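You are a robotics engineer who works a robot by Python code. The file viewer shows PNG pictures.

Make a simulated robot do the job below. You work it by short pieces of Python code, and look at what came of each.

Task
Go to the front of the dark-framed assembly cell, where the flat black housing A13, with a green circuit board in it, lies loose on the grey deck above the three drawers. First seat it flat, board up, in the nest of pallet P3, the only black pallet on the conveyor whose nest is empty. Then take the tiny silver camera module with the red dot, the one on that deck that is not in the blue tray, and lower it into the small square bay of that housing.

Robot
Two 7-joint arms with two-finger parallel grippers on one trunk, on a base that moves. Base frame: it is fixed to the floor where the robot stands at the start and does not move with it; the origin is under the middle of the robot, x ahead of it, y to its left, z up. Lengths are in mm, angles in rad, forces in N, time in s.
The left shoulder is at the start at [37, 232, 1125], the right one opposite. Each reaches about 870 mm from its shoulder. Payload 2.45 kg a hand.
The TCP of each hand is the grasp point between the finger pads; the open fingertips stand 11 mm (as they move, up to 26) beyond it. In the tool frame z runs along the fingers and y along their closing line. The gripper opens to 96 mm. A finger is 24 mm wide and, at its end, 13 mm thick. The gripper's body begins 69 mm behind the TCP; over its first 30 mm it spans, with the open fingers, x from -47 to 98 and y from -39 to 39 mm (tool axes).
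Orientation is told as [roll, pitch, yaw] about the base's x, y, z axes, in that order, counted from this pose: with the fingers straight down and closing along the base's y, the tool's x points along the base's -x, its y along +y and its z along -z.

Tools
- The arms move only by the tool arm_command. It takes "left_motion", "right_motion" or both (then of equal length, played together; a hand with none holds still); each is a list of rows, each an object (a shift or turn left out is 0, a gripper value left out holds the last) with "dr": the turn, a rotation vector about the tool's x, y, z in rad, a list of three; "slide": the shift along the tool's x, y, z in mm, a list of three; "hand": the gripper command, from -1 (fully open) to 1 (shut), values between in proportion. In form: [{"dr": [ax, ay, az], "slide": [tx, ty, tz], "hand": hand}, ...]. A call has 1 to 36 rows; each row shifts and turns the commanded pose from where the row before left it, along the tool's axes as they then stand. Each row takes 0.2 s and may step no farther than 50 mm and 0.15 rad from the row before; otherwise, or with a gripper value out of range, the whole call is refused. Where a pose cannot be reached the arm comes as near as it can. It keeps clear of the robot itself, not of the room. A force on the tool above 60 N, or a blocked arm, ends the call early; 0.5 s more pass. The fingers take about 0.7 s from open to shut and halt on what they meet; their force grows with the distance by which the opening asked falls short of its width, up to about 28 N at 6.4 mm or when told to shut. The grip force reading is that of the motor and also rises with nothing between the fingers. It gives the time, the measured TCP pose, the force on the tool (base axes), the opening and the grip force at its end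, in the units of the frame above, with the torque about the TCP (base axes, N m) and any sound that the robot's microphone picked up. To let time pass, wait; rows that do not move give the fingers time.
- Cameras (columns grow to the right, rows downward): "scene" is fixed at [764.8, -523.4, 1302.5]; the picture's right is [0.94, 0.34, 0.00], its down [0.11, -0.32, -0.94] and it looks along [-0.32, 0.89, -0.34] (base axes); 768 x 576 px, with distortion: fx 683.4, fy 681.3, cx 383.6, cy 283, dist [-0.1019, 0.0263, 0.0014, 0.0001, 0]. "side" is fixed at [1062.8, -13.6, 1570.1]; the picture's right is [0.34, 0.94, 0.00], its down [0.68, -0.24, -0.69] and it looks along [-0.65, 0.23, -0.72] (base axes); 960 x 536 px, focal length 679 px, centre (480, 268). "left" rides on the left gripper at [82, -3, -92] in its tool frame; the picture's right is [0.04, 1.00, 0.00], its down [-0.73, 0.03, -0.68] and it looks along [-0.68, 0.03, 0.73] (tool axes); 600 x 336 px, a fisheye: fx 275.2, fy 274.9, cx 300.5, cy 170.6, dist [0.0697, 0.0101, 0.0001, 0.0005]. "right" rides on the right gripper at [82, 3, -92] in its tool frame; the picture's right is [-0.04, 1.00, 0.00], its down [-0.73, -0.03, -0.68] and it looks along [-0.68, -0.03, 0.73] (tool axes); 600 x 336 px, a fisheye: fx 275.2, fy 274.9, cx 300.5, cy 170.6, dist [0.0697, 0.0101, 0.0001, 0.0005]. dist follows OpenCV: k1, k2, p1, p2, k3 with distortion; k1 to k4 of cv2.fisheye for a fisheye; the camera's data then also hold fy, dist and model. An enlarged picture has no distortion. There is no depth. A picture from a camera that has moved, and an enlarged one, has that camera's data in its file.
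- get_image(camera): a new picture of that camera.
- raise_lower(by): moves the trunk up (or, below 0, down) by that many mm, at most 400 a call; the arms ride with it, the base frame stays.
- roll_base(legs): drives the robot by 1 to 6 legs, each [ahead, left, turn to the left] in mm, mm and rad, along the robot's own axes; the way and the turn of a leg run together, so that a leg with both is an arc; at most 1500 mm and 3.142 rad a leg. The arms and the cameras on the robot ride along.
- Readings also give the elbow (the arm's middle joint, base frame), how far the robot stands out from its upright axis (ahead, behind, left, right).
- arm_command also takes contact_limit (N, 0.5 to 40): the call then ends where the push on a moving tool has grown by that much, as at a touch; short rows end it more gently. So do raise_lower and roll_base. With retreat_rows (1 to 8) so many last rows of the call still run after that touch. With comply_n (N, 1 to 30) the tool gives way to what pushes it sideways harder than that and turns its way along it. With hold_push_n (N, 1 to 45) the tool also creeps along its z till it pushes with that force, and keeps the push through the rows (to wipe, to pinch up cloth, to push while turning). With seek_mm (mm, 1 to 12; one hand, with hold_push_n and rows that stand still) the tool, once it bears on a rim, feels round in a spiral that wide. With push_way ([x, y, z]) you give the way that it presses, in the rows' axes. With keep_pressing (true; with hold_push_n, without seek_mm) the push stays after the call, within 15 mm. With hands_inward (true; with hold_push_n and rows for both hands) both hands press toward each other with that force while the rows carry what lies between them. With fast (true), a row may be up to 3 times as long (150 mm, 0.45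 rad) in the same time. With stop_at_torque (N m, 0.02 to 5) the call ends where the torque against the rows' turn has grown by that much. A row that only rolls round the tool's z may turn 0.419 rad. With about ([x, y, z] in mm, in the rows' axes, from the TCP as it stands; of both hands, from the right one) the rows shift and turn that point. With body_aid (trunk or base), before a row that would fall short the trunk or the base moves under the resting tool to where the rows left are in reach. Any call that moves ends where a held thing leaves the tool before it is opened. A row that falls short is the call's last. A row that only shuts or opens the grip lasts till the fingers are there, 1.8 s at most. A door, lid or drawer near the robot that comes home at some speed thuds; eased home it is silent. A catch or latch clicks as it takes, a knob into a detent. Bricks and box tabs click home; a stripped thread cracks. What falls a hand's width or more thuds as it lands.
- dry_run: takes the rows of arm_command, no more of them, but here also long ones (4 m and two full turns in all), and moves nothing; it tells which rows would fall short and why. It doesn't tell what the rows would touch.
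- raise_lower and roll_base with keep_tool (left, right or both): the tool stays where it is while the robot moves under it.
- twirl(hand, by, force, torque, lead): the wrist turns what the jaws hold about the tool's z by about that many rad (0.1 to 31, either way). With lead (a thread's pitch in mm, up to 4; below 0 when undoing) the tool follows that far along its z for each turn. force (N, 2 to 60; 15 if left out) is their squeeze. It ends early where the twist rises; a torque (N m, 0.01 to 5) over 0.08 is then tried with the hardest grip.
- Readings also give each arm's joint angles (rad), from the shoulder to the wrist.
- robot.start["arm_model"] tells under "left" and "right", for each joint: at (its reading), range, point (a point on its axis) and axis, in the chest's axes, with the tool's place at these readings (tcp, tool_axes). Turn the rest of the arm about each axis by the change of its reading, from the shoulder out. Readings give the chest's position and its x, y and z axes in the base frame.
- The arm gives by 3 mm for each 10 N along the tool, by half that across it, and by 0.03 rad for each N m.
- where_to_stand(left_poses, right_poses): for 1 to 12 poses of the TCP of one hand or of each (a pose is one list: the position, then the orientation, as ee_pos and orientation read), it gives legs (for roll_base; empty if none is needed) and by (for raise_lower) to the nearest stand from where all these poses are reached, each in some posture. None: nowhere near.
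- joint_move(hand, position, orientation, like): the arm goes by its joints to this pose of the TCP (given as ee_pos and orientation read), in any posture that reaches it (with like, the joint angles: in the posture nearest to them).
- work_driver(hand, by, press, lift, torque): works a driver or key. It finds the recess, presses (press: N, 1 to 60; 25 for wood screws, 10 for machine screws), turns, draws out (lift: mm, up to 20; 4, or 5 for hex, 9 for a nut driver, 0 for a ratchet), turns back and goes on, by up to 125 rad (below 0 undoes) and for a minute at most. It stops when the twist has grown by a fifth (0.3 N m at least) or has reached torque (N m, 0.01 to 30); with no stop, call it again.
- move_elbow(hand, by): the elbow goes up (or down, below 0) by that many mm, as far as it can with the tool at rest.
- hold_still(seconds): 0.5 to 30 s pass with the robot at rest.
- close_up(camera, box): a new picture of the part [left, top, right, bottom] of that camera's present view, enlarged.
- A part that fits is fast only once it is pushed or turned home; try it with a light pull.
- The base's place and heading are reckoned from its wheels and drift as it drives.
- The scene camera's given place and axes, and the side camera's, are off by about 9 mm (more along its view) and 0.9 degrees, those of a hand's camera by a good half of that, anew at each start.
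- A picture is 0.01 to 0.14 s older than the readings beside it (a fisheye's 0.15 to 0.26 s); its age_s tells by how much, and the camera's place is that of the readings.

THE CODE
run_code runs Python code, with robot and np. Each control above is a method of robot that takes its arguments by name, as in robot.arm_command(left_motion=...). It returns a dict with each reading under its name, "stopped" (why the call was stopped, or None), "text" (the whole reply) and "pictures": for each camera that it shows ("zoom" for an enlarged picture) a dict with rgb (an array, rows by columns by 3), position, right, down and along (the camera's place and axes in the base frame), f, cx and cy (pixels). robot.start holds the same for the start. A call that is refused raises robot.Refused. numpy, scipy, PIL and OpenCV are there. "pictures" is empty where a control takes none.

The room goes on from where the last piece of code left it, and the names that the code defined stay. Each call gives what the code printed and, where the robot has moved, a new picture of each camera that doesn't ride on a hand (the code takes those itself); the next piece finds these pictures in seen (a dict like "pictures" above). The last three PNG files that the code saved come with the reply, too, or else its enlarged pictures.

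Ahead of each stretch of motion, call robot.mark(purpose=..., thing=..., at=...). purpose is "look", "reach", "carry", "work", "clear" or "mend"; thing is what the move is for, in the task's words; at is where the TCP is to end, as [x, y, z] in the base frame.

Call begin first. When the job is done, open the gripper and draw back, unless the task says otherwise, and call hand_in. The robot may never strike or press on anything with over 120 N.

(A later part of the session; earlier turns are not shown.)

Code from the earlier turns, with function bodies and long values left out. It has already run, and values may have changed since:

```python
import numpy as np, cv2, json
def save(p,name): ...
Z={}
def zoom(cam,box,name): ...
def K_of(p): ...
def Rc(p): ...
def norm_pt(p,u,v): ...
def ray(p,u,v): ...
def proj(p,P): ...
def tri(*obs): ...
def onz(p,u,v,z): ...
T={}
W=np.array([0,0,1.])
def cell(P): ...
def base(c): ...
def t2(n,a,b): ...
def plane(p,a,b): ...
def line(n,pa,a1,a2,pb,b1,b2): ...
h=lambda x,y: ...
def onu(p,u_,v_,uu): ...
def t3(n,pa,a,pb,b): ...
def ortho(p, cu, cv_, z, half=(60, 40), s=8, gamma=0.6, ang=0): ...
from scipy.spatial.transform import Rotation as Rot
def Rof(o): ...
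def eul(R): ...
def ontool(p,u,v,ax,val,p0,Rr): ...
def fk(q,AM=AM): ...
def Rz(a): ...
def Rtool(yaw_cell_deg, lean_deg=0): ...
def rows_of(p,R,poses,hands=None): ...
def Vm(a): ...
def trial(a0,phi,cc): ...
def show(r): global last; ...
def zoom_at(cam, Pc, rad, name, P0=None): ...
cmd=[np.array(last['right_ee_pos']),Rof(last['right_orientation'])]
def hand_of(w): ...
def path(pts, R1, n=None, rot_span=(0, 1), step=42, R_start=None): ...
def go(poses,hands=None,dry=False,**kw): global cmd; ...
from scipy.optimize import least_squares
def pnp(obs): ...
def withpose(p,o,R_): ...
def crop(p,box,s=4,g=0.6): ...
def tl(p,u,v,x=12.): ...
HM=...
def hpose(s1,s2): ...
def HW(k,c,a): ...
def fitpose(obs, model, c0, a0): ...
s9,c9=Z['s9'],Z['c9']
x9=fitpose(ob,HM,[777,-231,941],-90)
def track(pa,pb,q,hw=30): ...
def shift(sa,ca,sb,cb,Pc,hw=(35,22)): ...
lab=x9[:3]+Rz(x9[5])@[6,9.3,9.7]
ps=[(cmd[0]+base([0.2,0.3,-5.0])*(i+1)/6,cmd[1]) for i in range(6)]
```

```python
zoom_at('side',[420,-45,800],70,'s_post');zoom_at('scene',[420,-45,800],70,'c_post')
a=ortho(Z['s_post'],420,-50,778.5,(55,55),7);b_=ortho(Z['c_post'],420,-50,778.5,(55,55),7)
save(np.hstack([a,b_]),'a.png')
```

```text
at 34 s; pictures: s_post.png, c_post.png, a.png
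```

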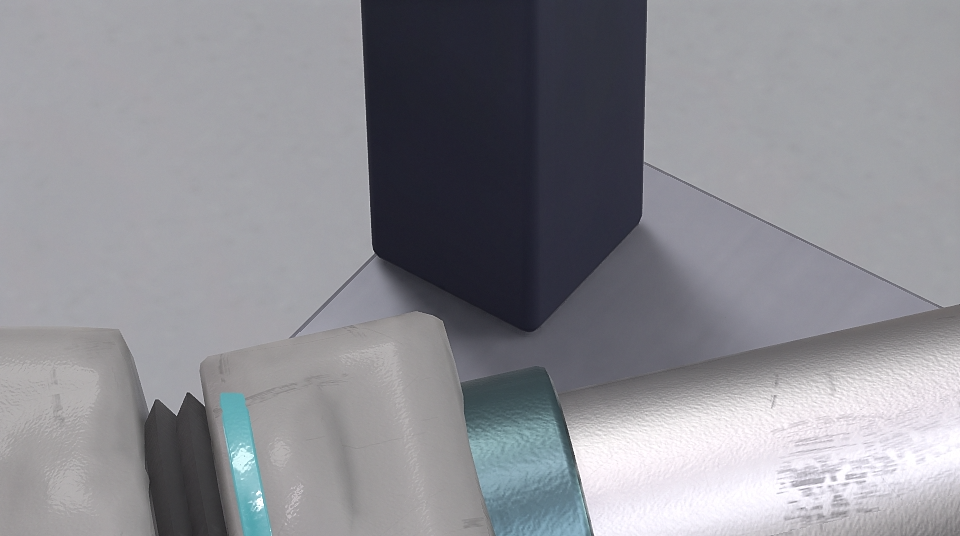

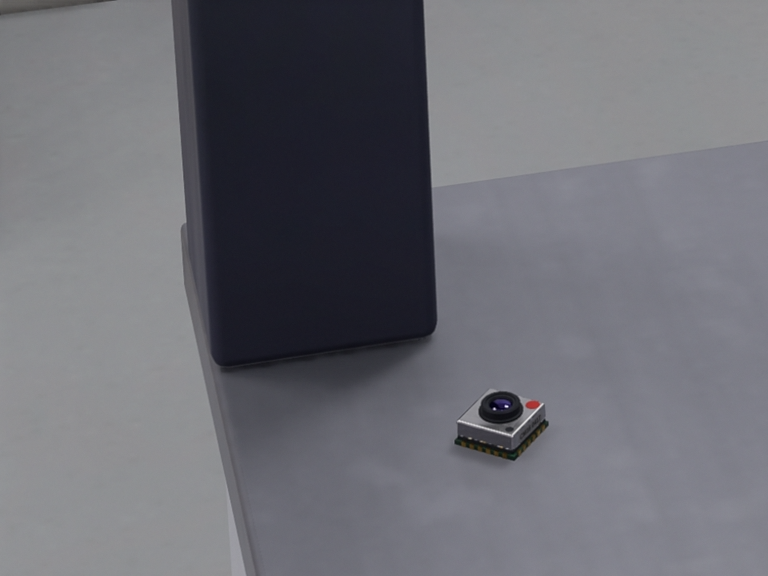

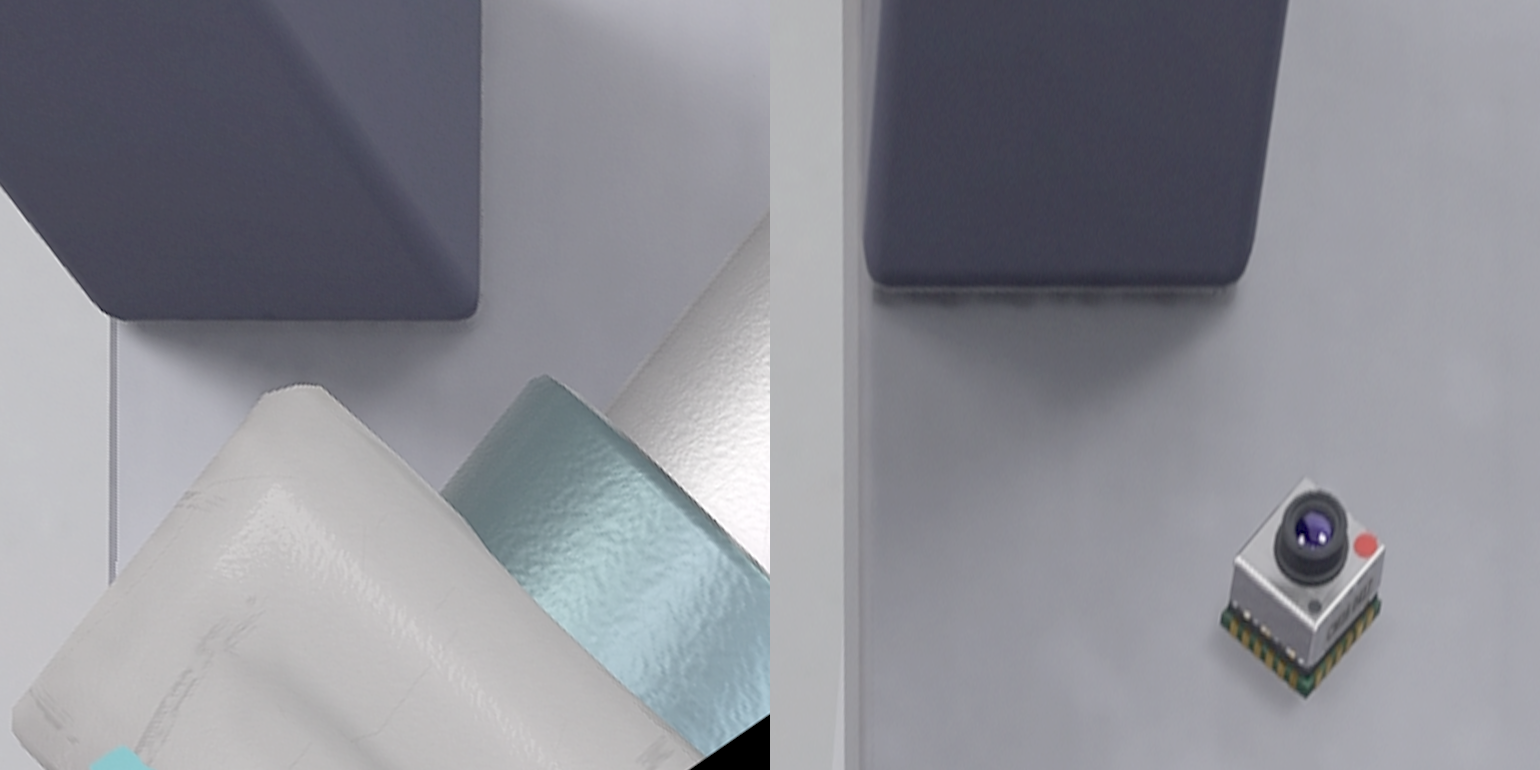

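```python
LEAN=7.0
Rm=Rtool(-132,LEAN);zt=cell(Rm[:,2]);bdir=np.array([np.cos(np.radians(48.5)),np.sin(np.radians(48.5)),0]);adir=np.array([bdir[1],-bdir[0],0])
mod=np.array([441.25,-85.4,778.5])
tipW=mod-4.5*bdir+[0,0,2.65]
gm=tipW+[6.1,-10.7,5.5]-26*zt
hov=gm-24*zt+[0,-4,0]
print(gm,hov)
c0=cell(cmd[0])
ps=path([base([c0[0],c0[1],1000]),base([660,-215,1002]),base([480,-150,1000]),base(hov-50*zt+[3,-8,0]),base(hov)],Rm,rot_span=(0.2,0.8))
go(ps,dry=True)
for p,R in ps: print(cell(p))
n=len(ps)
robot.mark(purpose='reach',thing='camera module with the red dot',at=[float(x) for x in base(gm)])
r=go(ps,[hand_of(68-38*np.clip((i-5)/6,0,1)) for i in range(n)])
zoom_at('side',[441,-85,810],60,'s13');zoom_at('scene',[441,-85,800],45,'c13');zoom_at('right',gm+[0,0,-15],45,'r13');
```

```text
[ 442.25 -101.83  812.46] [ 440.29 -108.    836.28]
17 every row is in reach
[ 778.84 -245.07  975.73]
[ 768.5  -242.46  989.48]
[ 747.47 -237.13  998.19]
[ 720.02 -230.19 1001.  ]
[ 688.6  -221.64 1001.37]
[ 654.43 -211.28 1001.5 ]
[ 618.35 -199.44 1001.4 ]
[ 581.21 -186.52 1001.12]
[ 543.91 -172.9   999.36]
[ 508.23 -158.97  990.89]
[ 478.2  -145.75  972.23]
[ 459.88 -135.46  943.71]
[ 450.39 -127.69  913.56]
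[ 444.37 -120.78  886.58]
[ 441.31 -115.01  863.97]
[ 440.3  -110.67  846.86]
[ 440.29 -108.    836.28]
t 39.0 stopped None | cell [ 439.83 -105.6   839.1 ] ori [  -0.4     7.05 -132.13] | F [ 0.14  0.02 -0.1 ] Tq [0.01, -0.02, 0.01] open 29.6 0.0
   q [1.532, 1.176, -1.716, 2.257, -1.888, 1.356, 1.239] elbow [ 540.16 -414.62 1104.  ] base [146.5, -221.1, 1.574] chest [146.3, -201.5, 1127.5]
   rows 17 cmd [ 440.29 -108.    836.28] ["right joints allow a turn about the tool's z of: [1.745, -4.189]"]
at 39 s; pictures: scene, side, s13.png, c13.png, r13.png
```

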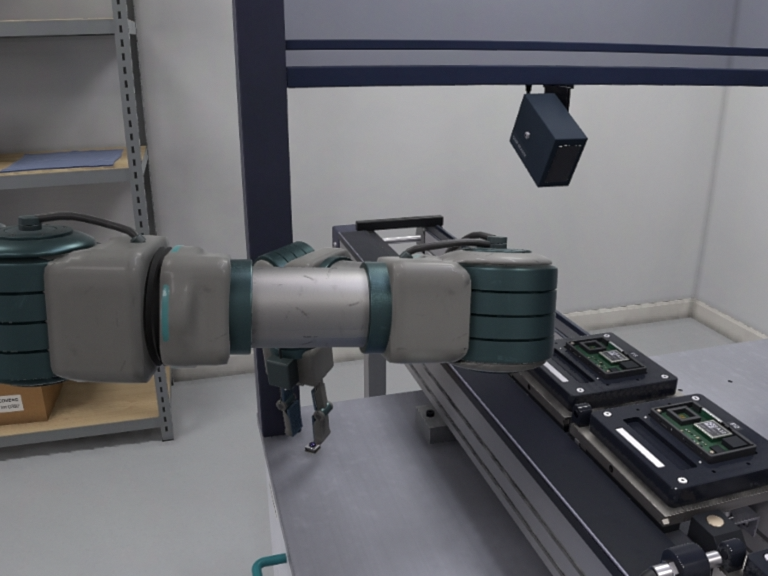

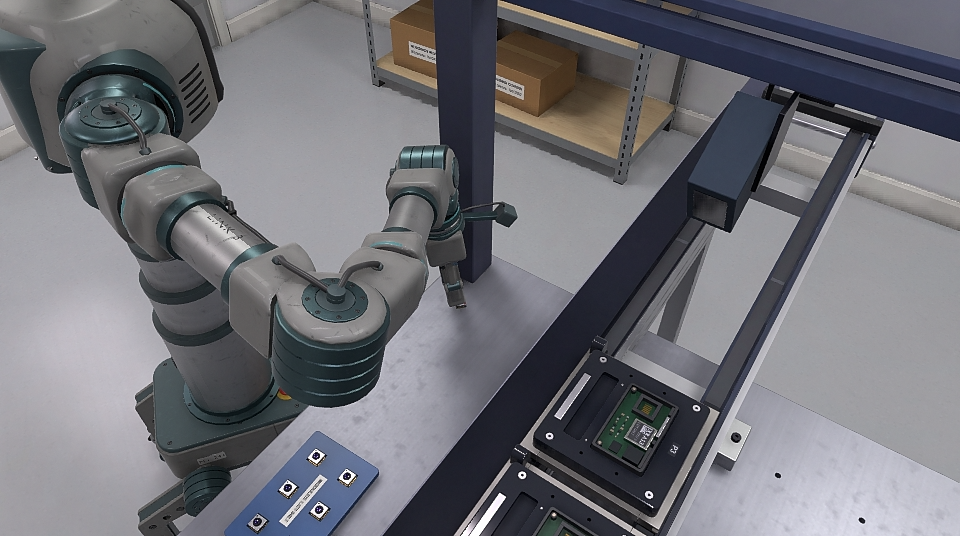

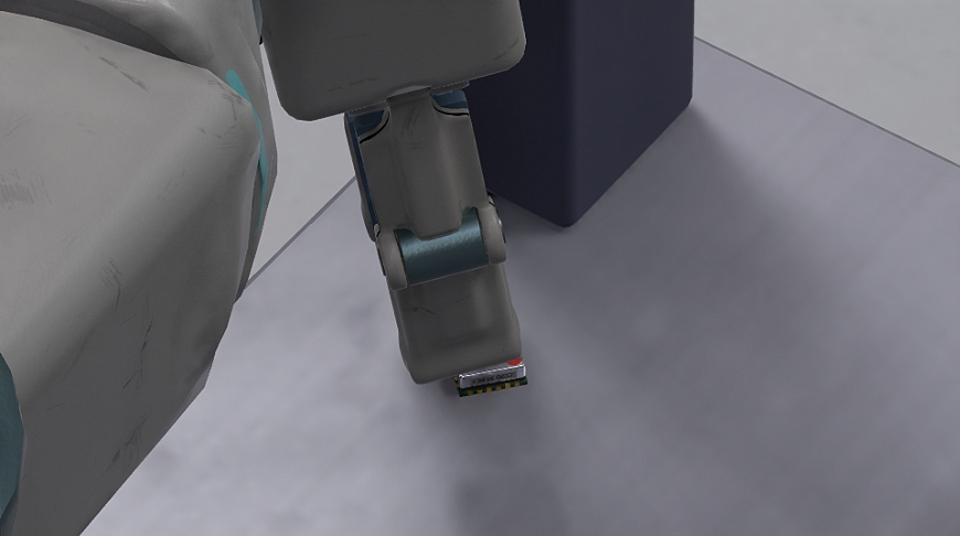

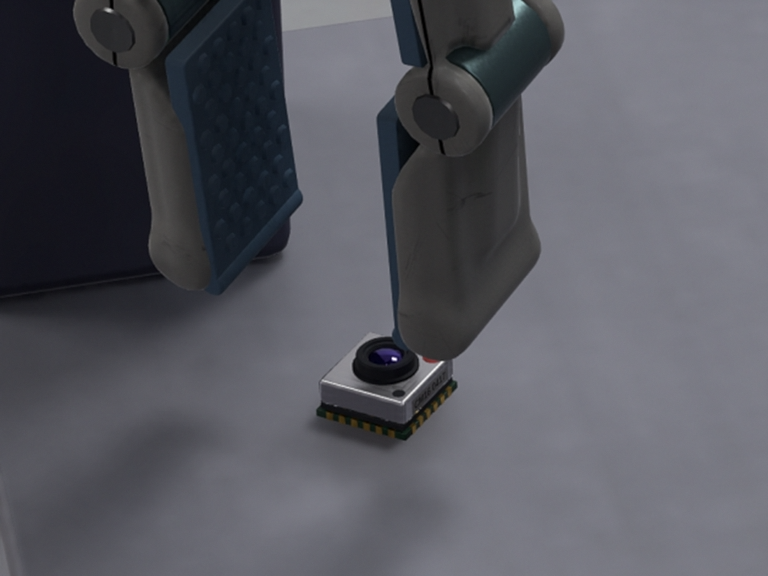

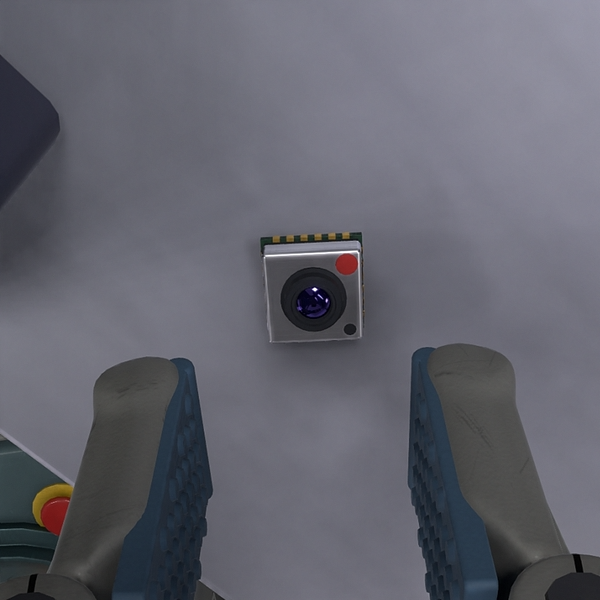

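```python
r13,c13,s13=Z['r13'],Z['c13'],Z['s13']
Mx=np.array([adir,bdir,W])
def mloc(P): return Mx@(cell(P)-mod)
def bundle(hp,known,free,wrot=300):
    # hp: hand picture; known: (pic,u,v,P); free: name -> list of (pic,u,v)
    R_=Rc(hp);o=np.array(hp['position'],float);names=list(free)
    isH=lambda p:p.get('cam')=='right'
    def cam(x,p): return withpose(p,o+x[:3],R_@Rot.from_rotvec(x[3:6]).as_matrix().T) if isH(p) else p
    x0=np.r_[base([-6,11,-12]),0,0,0]
    x0=np.r_[x0,np.concatenate([tri(*[(cam(x0,p),u,v) for p,u,v in free[n]])[0] for n in names])] if names else x0
    def f(x):
        res=[]
        for p,u,v,P in known:
            oo,d=ray(cam(x,p),u,v);res+=list(np.cross(P-oo,d)/0.25)
        for i,n in enumerate(names):
            for p,u,v in free[n]:
                oo,d=ray(cam(x,p),u,v);res+=list(np.cross(x[6+3*i:9+3*i]-oo,d)/0.25)
        return np.r_[res,x[3:6]*wrot/3]
    s=least_squares(f,x0,x_scale=np.r_[1,1,1,.005,.005,.005,np.ones(len(x0)-6)])
    print('shift',cell(s.x[:3]),'rot',np.degrees(cell(s.x[3:6])),'rms',np.sqrt(np.mean(s.fun**2))*.25)
    return (lambda p:cam(s.x,p)),{n:s.x[6+3*i:9+3*i] for i,n in enumerate(names)}
known=[(r13,264,255,T['m_top_d']),(r13,361,250,T['m_top_c']),(r13,361,338,T['m_top_b']),(r13,270,342,T['m_top_a']),(r13,346.5,264.5,T['reddot']),(r13,362,232.5,T['m_pcb_c'])]
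free={'L+':[(r13,190,360),(c13,303,200)],'L-':[(r13,212,494),(c13,219,294)],'R-':[(r13,408,484),(c13,393,340)]}
cam,F=bundle(r13,known,free)
for k,P in F.items(): print(k,mloc(P))
print('R+',mloc(onz(cam(r13),414,350,F['L+'][2])))
zoom_at('side',[777,-231,945],52,'s14');zoom_at('scene',[777,-231,945],45,'c14');
p=robot.get_image(camera='right')['pictures']['right'];save(crop(p,[0,0,600,336],2),'a.png')
```

```text
shift [ -4.3   16.05 -11.35] rot [-0.08  0.05 -0.09] rms 0.14089269880592073
L+ [-16.86   2.84  31.7 ]
L- [-16.75 -21.9   28.81]
R- [ 13.76 -21.16  28.73]
R+ [13.91  3.08 31.7 ]
at 39 s; pictures: s14.png, c14.png, a.png
```

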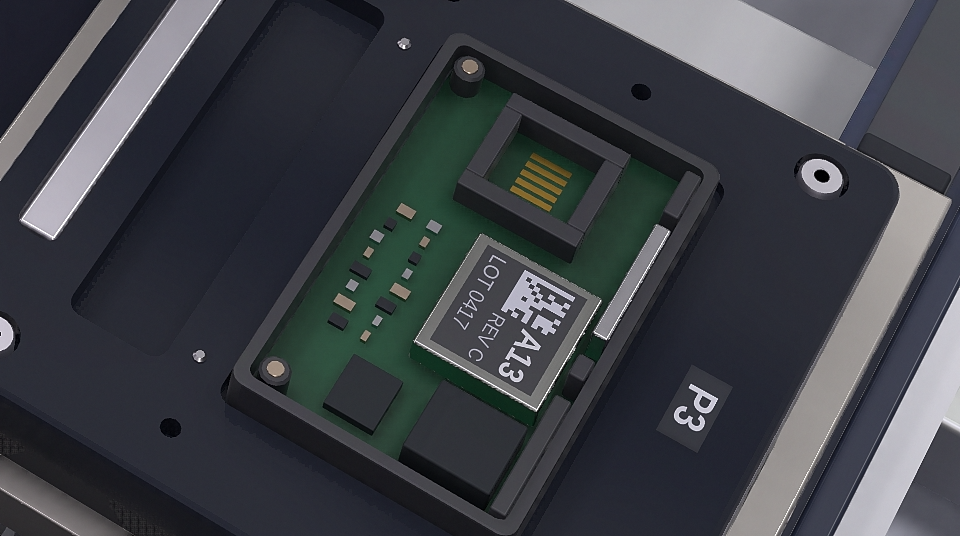

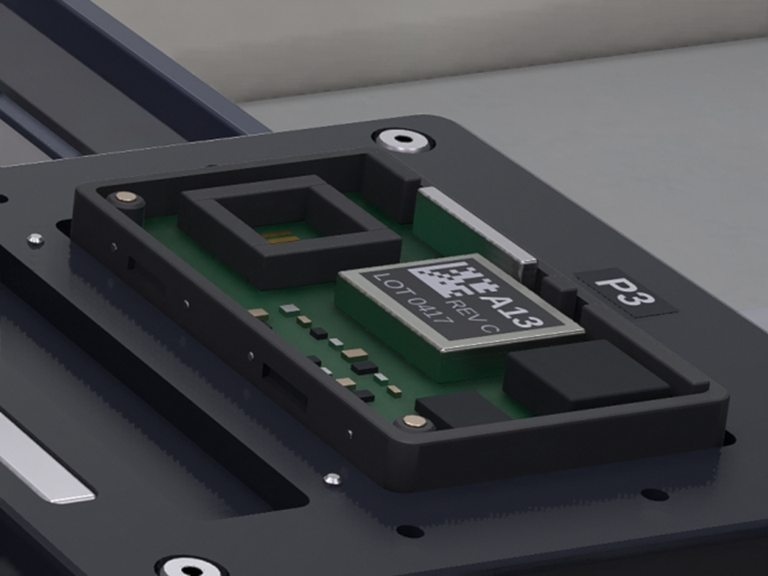

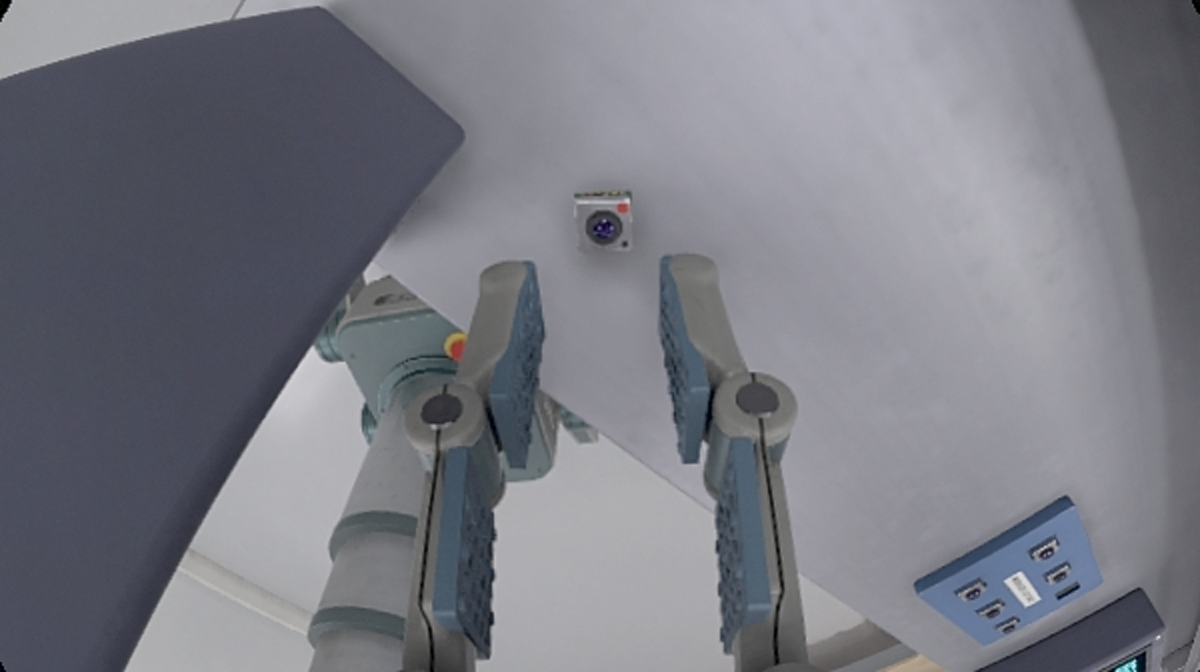

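```python
s14,c14=Z['s14'],Z['c14']
ob=[(s14,'h_screw2',275.5,369),(s14,'h_screw1',470,66.5),(s14,'sh_BL',482,233),(s14,'sh_TL',602,298),(s14,'sh_TR',537,411),(s14,'sh_BR',414,342),
    (c14,'h_screw2',415,421),(c14,'h_screw1',126,197),(c14,'sh_BL',337,272),(c14,'sh_TL',477,254),(c14,'sh_TR',585,331),(c14,'sh_BR',442,350)]
xh=fitpose(ob,HM,[777,-231,935],-90)
for n,a,b_ in [('b_BL',(513,93),(180,189)),('b_TL',(631,154),(317,175)),('b_TR',(575,249),(402,236)),('b_BR',(455,184),(262,255)),('bi_BL',(522,116),(213,197)),('bi_TL',(605,159),(307,189)),('bi_TR',(566,226),(367,231)),('bi_BR',(482,180),(270,245))]:
    t3(n,'s14',a,'c14',b_)
print(np.mean([cell(T[k]) for k in ['b_BL','b_TL','b_TR','b_BR']],0),np.mean([cell(T[k]) for k in ['bi_BL','bi_TL','bi_TR','bi_BR']],0))
def ona(p,u,v,av):
    o,d=ray(p,u,v);o=mloc(o);d=Mx@cell(d);return o+d*(av-o[0])/d[0]
for q in [(283,105),(262,30),(526,40),(520,0),(410,378),(521,350)]: print(q,ona(s13,*q,33 if q[1]<200 else 20))
zoom_at('side',[420,-115,1000],90,'s_w');
```

```text
pose [ 776.79 -231.66  934.77] tilt u,v / yaw deg [  0.13  -0.04 -90.14] rms mm 0.2
b_BL [733.86 290.11 945.66] [ 765.24 -192.64  945.66] [0.6, 0.6]
b_TL [753.71 304.46 945.3 ] [ 789.74 -192.58  945.3 ] [0.2, 0.2]
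b_TR [767.9  284.25 945.45] [ 789.47 -217.27  945.45] [0.6, 0.6]
b_BR [747.82 270.1  945.24] [ 764.91 -217.05  945.24] [0.6, 0.6]
bi_BL [738.98 289.25 945.47] [ 768.9  -196.33  945.47] [0.5, 0.5]
bi_TL [752.6  299.62 944.68] [ 786.01 -195.86  944.68] [0.3, 0.3]
bi_TR [762.71 285.4  944.94] [ 785.93 -213.3   944.94] [0.6, 0.6]
bi_BR [748.64 275.49 944.76] [ 768.71 -213.14  944.76] [0.5, 0.5]
[ 777.34 -204.88  945.41] [ 777.39 -204.66  944.96]
(283, 105) [ 33.   -47.01 130.17]
(262, 30) [ 33.   -50.09 152.62]
(526, 40) [ 33.     4.2  136.72]
(520, 0) [ 33.     3.12 148.52]
(410, 378) [ 20.   -21.27  22.48]
(521, 350) [20.    4.41 24.99]
at 39 s; pictures: s_w.png
```

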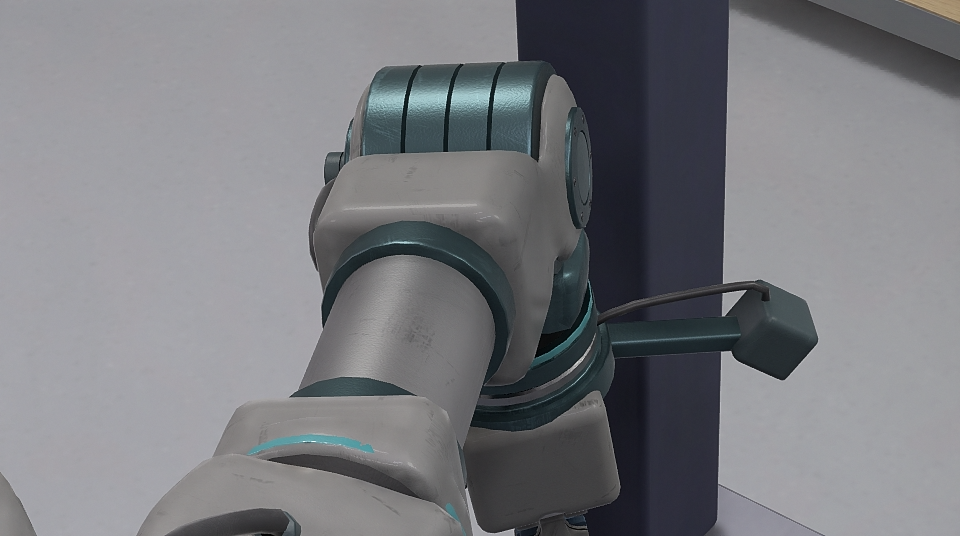

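```python
def move_tip(d_cell,R1):
    return cmd[0]+26*cmd[1][:,2]+base(d_cell)-26*R1[:,2]
LEAN=5.0;Rm=Rtool(-132.2,LEAN)
tgt=move_tip(1.5*adir+4.8*bdir+[0,0,-25.0],Rm)
ps=path([tgt],Rm,n=5)
r=go(ps,[None,None,None,hand_of(25),None])
zoom_at('side',[441,-85,795],40,'s15');zoom_at('scene',[441,-85,790],30,'c15');zoom_at('right',cell(cmd[0])+[0,0,-15],30,'r15');
```

```text
t 40.3 stopped None | cell [ 444.21 -101.73  813.  ] ori [  -0.11    5.16 -132.59] | F [ 0.41 -0.29 -0.6 ] Tq [-0.01, -0.01, 0.0] open 24.7 0.0
   q [1.487, 1.143, -1.731, 2.189, -1.899, 1.326, 1.222] elbow [ 539.25 -405.59 1095.9 ] base [146.6, -221.2, 1.574] chest [146.3, -201.4, 1127.5]
   rows 5 cmd [ 445.19 -104.72  811.37] ["right joints allow a turn about the tool's z of: [1.745, -4.189]"]
at 40 s; pictures: scene, side, s15.png, c15.png, r15.png
```

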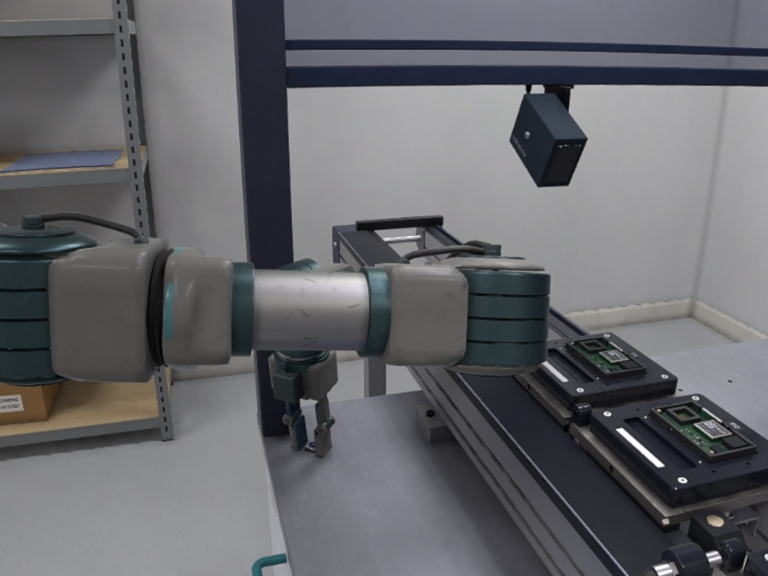

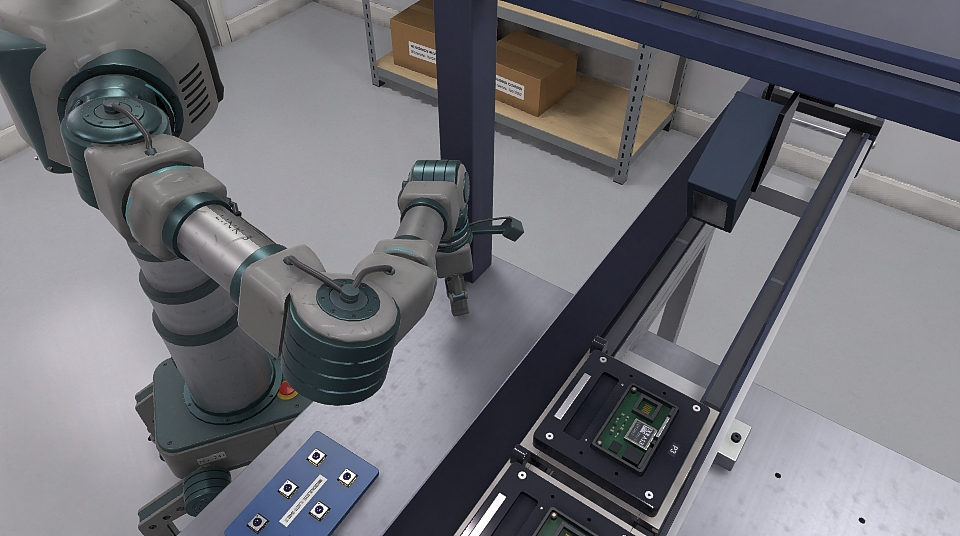

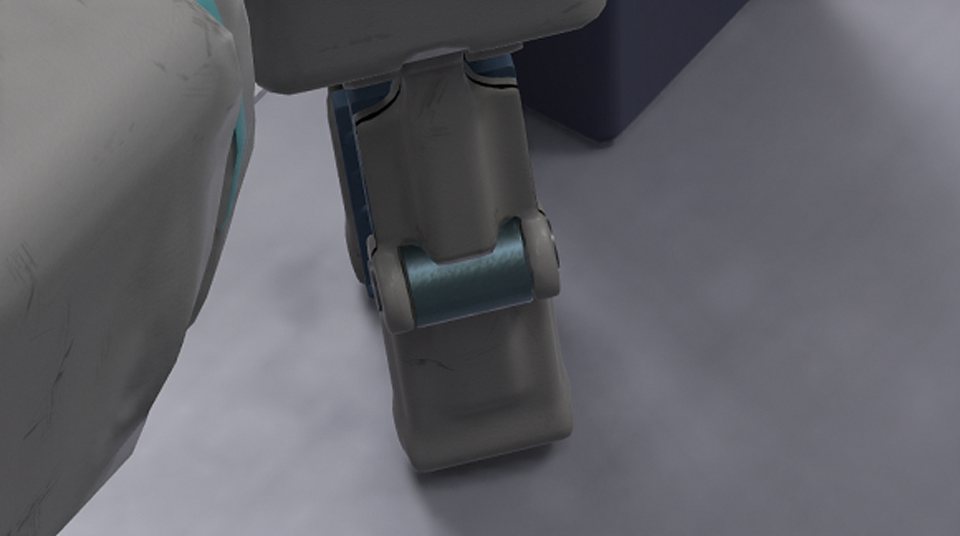

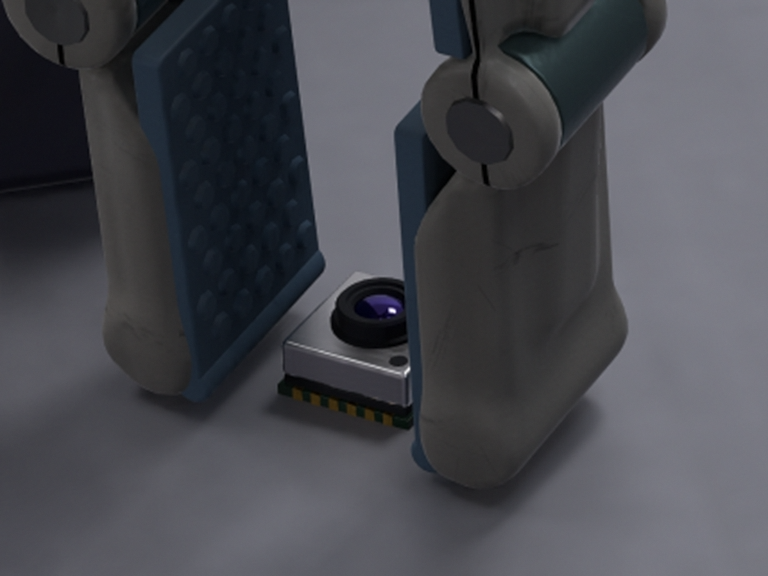

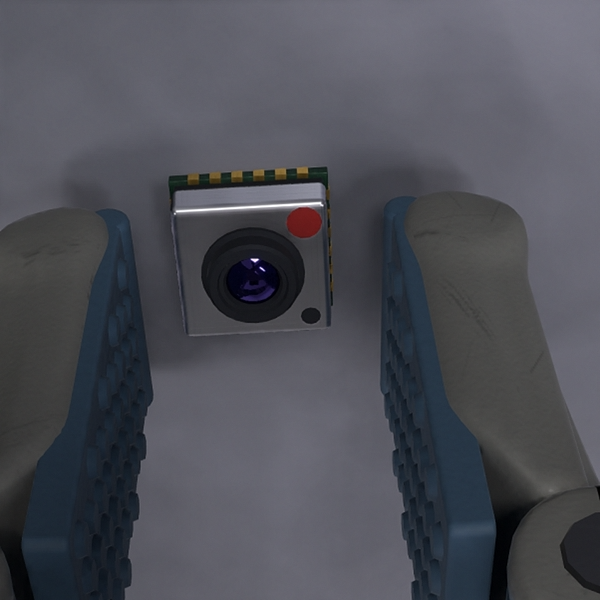

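```python
r15,c15=Z['r15'],Z['c15']
known=[(r15,172,211,T['m_top_d']),(r15,326,202,T['m_top_c']),(r15,330,330,T['m_top_b']),(r15,187,336,T['m_top_a']),(r15,304,222.5,T['reddot']),(r15,328,169,T['m_pcb_c'])]
free={'L+':[(r15,127,213),(c15,326,266)],'L-':[(r15,153,399),(c15,203,401)],'R-':[(r15,381,389),(c15,413,461)]}
cam,F=bundle(r15,known,free)
for k,P in F.items(): print(k,mloc(P))
print('R+',mloc(onz(cam(r15),387,201,F['L+'][2])))
print([mloc(T[k]) for k in ['m_top_a','m_top_b','m_top_c','m_top_d']])
```

```text
shift [ -3.73  13.15 -11.28] rot [ 0.06 -0.13 -0.13] rms 0.14921094391225068
L+ [-12.25   7.66   6.63]
L- [-12.57 -17.04   4.27]
R- [ 12.99 -16.95   4.3 ]
R+ [13.5   7.56  6.63]
[array([-7.95, -7.27,  5.85]), array([ 7.67, -7.47,  6.23]), array([7.58, 7.78, 6.45]), array([-7.45,  7.51,  6.52])]
at 40 s; pictures: none, as the robot has not moved
```

```python
r=go(path([cmd[0]+base(-0.4*adir+[0,0,-2.5])],cmd[1],n=2))
zoom_at('scene',[441,-85,790],30,'c16');zoom_at('side',[441,-85,795],40,'s16')
a,v1=track(Z['s15'],Z['s16'],(470,300),60);b_,v2=track(c15,Z['c16'],(482,135),55)
d=cell(tri((Z['s16'],*a),(Z['c16'],*b_))[0]-tri((Z['s15'],470,300),(c15,482,135))[0]);print('moved',Mx@d,v1,v2)
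if -3.1<d[2]<-1.9:
    r=go([(cmd[0],cmd[1])]*3,[hand_of(18.5),hand_of(12.3),None])
zoom_at('scene',[441,-85,790],30,'c17');zoom_at('right',cell(cmd[0])+[0,0,-15],30,'r17');
```

```text
t 41.0 stopped None | cell [ 444.86 -101.34  811.7 ] ori [  -0.11    5.27 -132.59] | F [ 0.55 -0.27  3.8 ] Tq [-0.08, -0.06, -0.05] open 24.7 0.1
   q [1.485, 1.143, -1.733, 2.189, -1.902, 1.323, 1.223] elbow [ 540.6  -407.67 1094.3 ] base [146.6, -221.1, 1.574] chest [146.2, -201.6, 1127.6]
   rows 2 cmd [ 444.89 -104.46  808.87] ["right joints allow a turn about the tool's z of: [1.745, -4.189]"]
moved [ 0.43 -0.06 -1.14] 0.9890068769454956 0.9904069304466248
at 41 s; pictures: scene, side, s16.png, c17.png, r17.png
```

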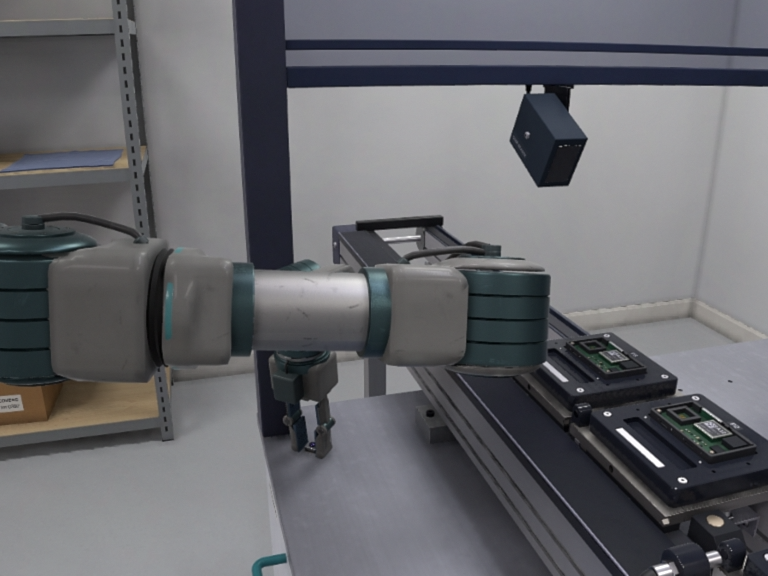

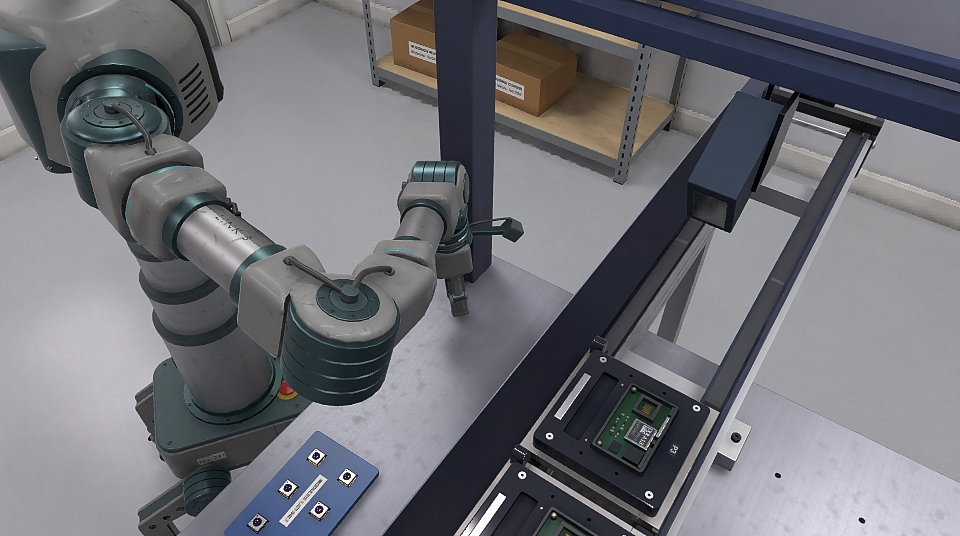

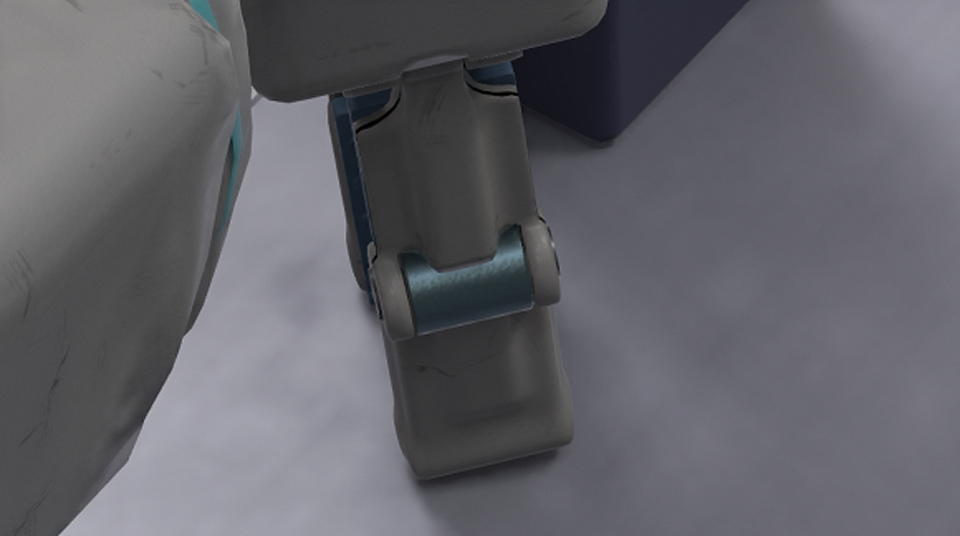

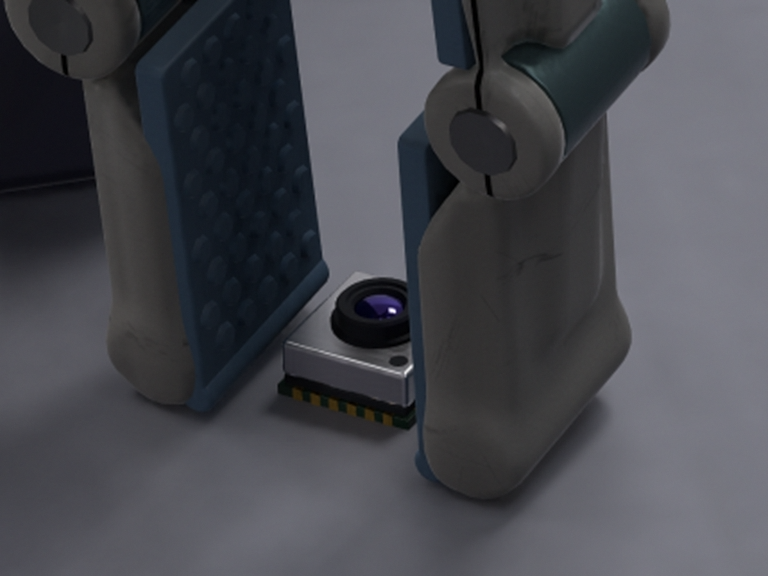

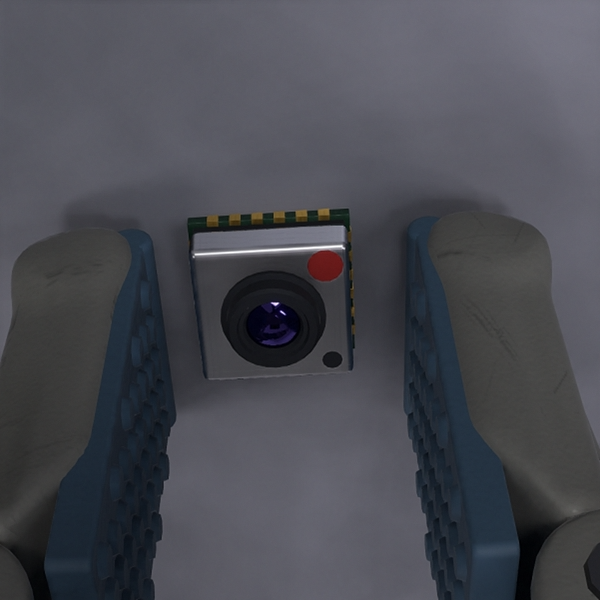

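```python
def aligned(p,pairs):
    # shift a fixed camera so that its rays pass through known points
    ds=[]
    for pic,u,v,P in pairs:
        o,d=ray(pic,u,v);e=(P-o)-d*((P-o)@d);ds.append(e)
    q=dict(p);q['position']=p['position']+np.mean(ds,0);print('align',cell(np.mean(ds,0)));return q
cm=Z['c_m']
AL=[(cm,263,296,T['m_top_a']),(cm,411,336,T['m_top_b']),(cm,497,247,T['m_top_c']),(cm,353,208,T['m_top_d'])]
c17=aligned(Z['c17'],AL);r17=Z['r17']
known=[(r17,191,254,T['m_top_d']),(r17,348,245,T['m_top_c']),(r17,352,373,T['m_top_b']),(r17,207,379,T['m_top_a']),(r17,325,265.5,T['reddot']),(r17,349,210,T['m_pcb_c'])]
free={'L+':[(r17,147,232),(c17,328,279)],'L-':[(r17,176,419),(c17,208,409)],'R-':[(r17,404,409),(c17,418,470)]}
cam,F=bundle(r17,known,free)
for k,P in F.items(): print(k,mloc(P))
save(crop(c17,[90,230,650,520],3,0.55),'a.png')
save(crop(Z['c16'],[90,230,650,520],3,0.55),'b.png')
```

```text
align [ 0.63 -0.58 -0.73]
shift [ -4.05  15.41 -14.72] rot [ 0.   -0.22 -0.04] rms 0.16315334693661218
L+ [-12.02   8.64   3.54]
L- [-12.05 -15.75   1.68]
R- [ 13.43 -15.7    1.6 ]
at 41 s; pictures: a.png, b.png
```

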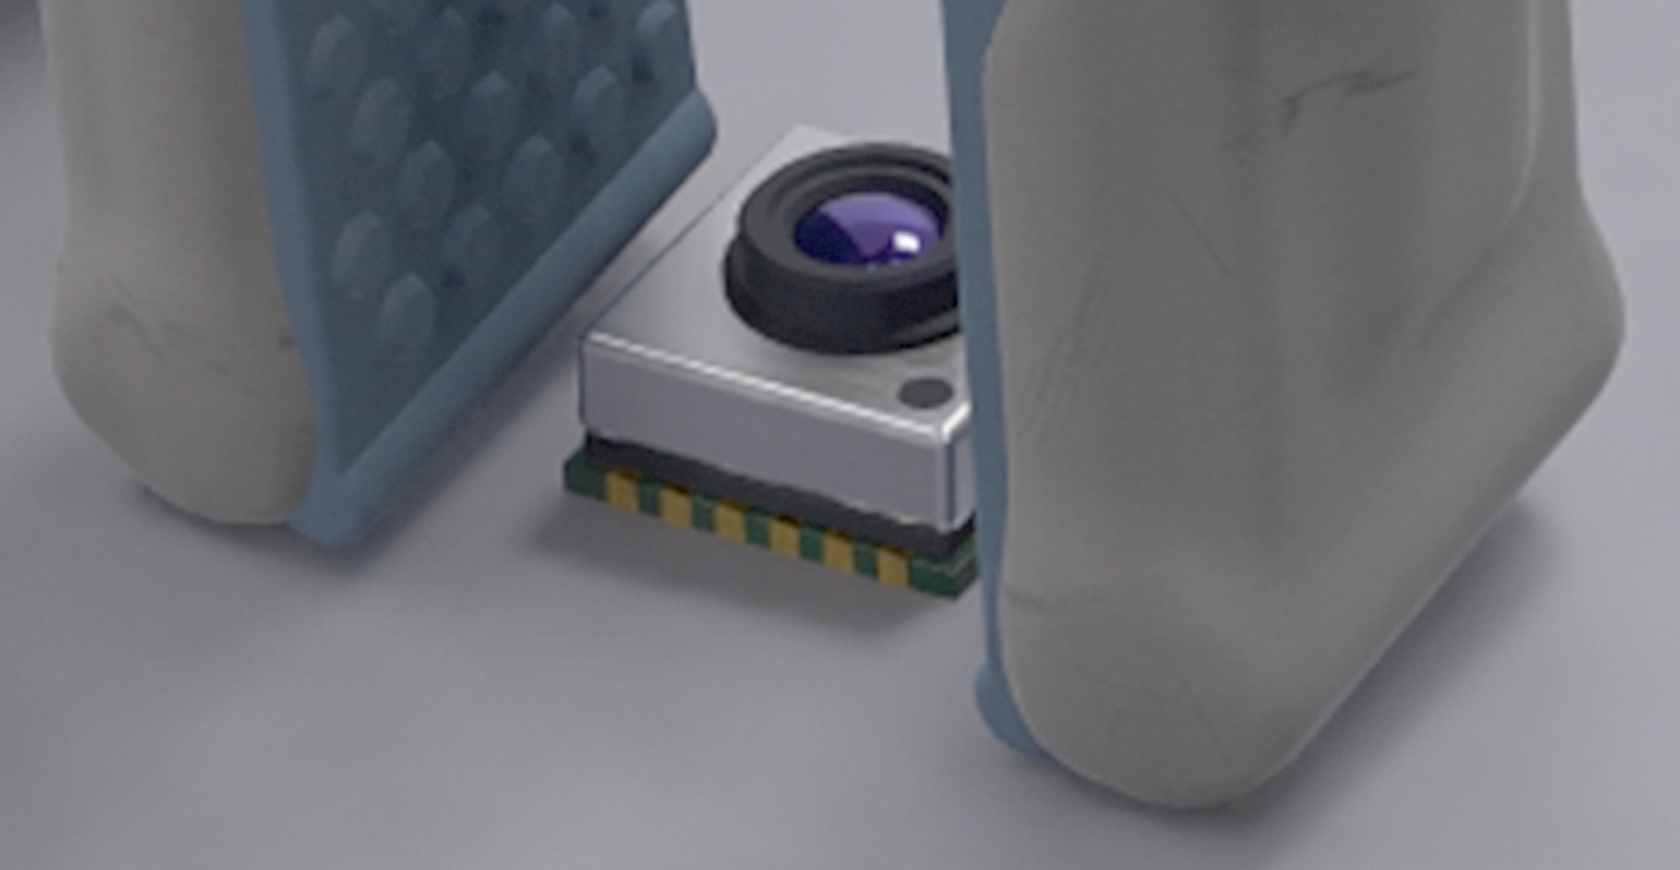

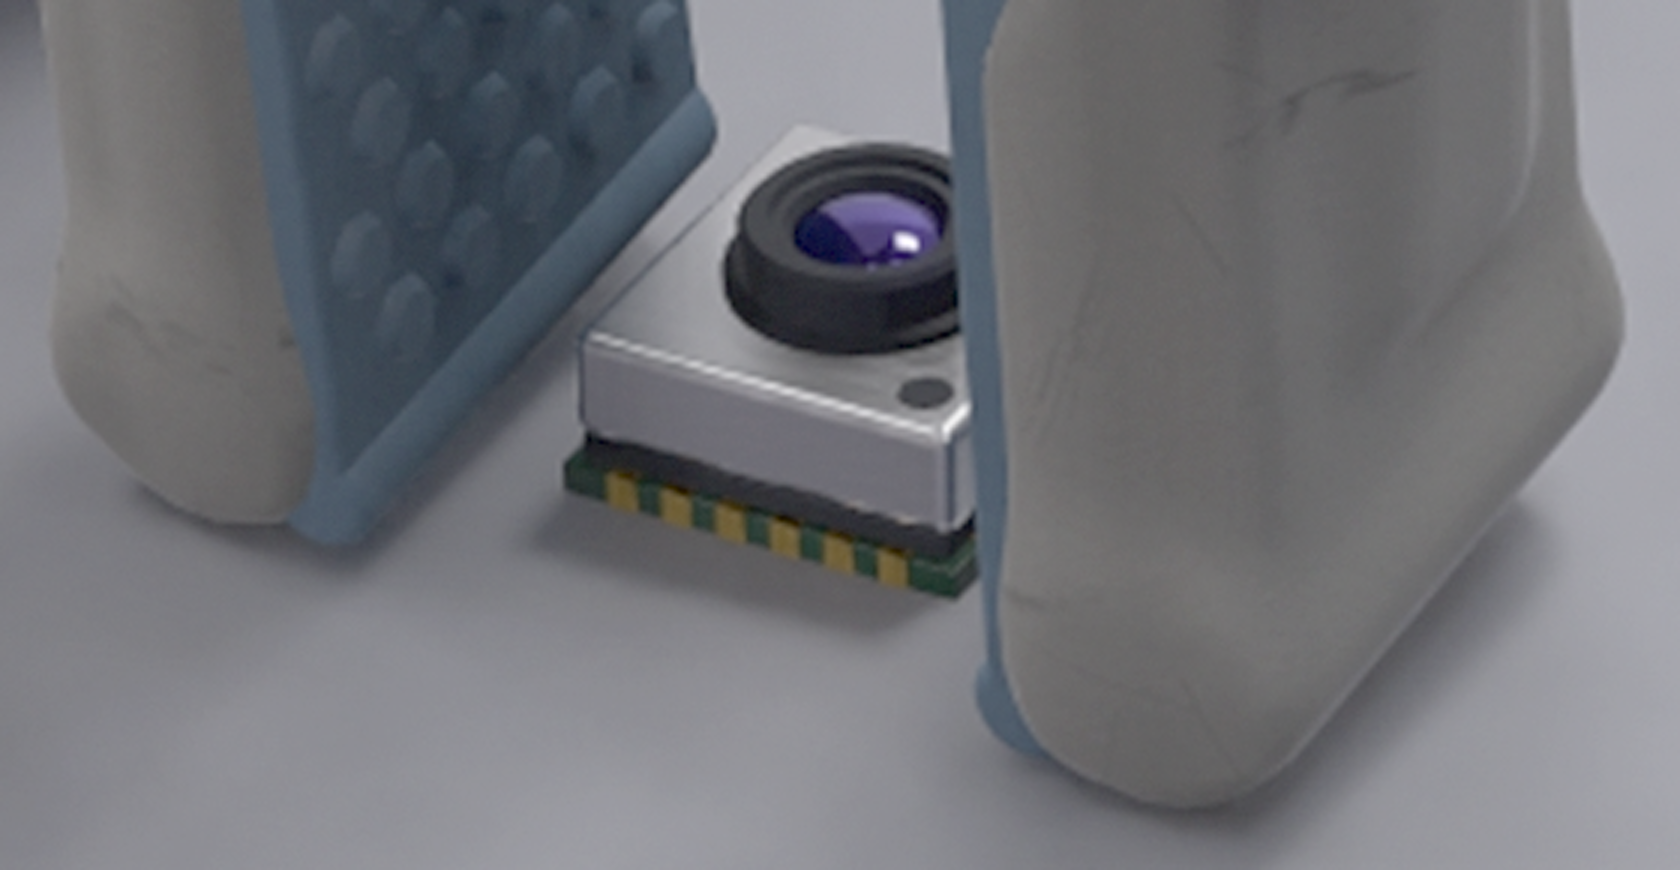

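```python
t_=cmd[0]+base(-0.3*adir+[0,0,2.7])
r=go([(t_,cmd[1])]*4,[None,hand_of(18.5),hand_of(12.3),None])
zoom_at('side',[441,-85,795],40,'s18');zoom_at('scene',[441,-85,790],30,'c18')
RBOX=[240,85,362,207]
def hz(name,box=None):
    z=robot.close_up(camera='right',box=box or RBOX)['pictures']['zoom'];z['cam']='right'
    z['tcp']=np.array(last['right_ee_pos']);z['R']=Rof(last['right_orientation']);Z[name]=z;save(z,name+'.png');return z
hz('r18');
```

```text
t 42.4 stopped None | cell [ 445.57 -100.86  813.8 ] ori [  -0.23    4.87 -132.53] | F [ 0.32 -0.23  1.1 ] Tq [0.05, 0.01, -0.01] open 16.0 13.3
   q [1.487, 1.143, -1.728, 2.183, -1.89, 1.325, 1.215] elbow [ 539.47 -409.57 1095.  ] base [146.6, -221.1, 1.574] chest [146.2, -201.5, 1127.5]
   rows 4 cmd [ 444.67 -104.26  811.57] ["right joints allow a turn about the tool's z of: [1.745, -4.189]"]
at 42 s; pictures: scene, side, s18.png, c18.png, r18.png
```

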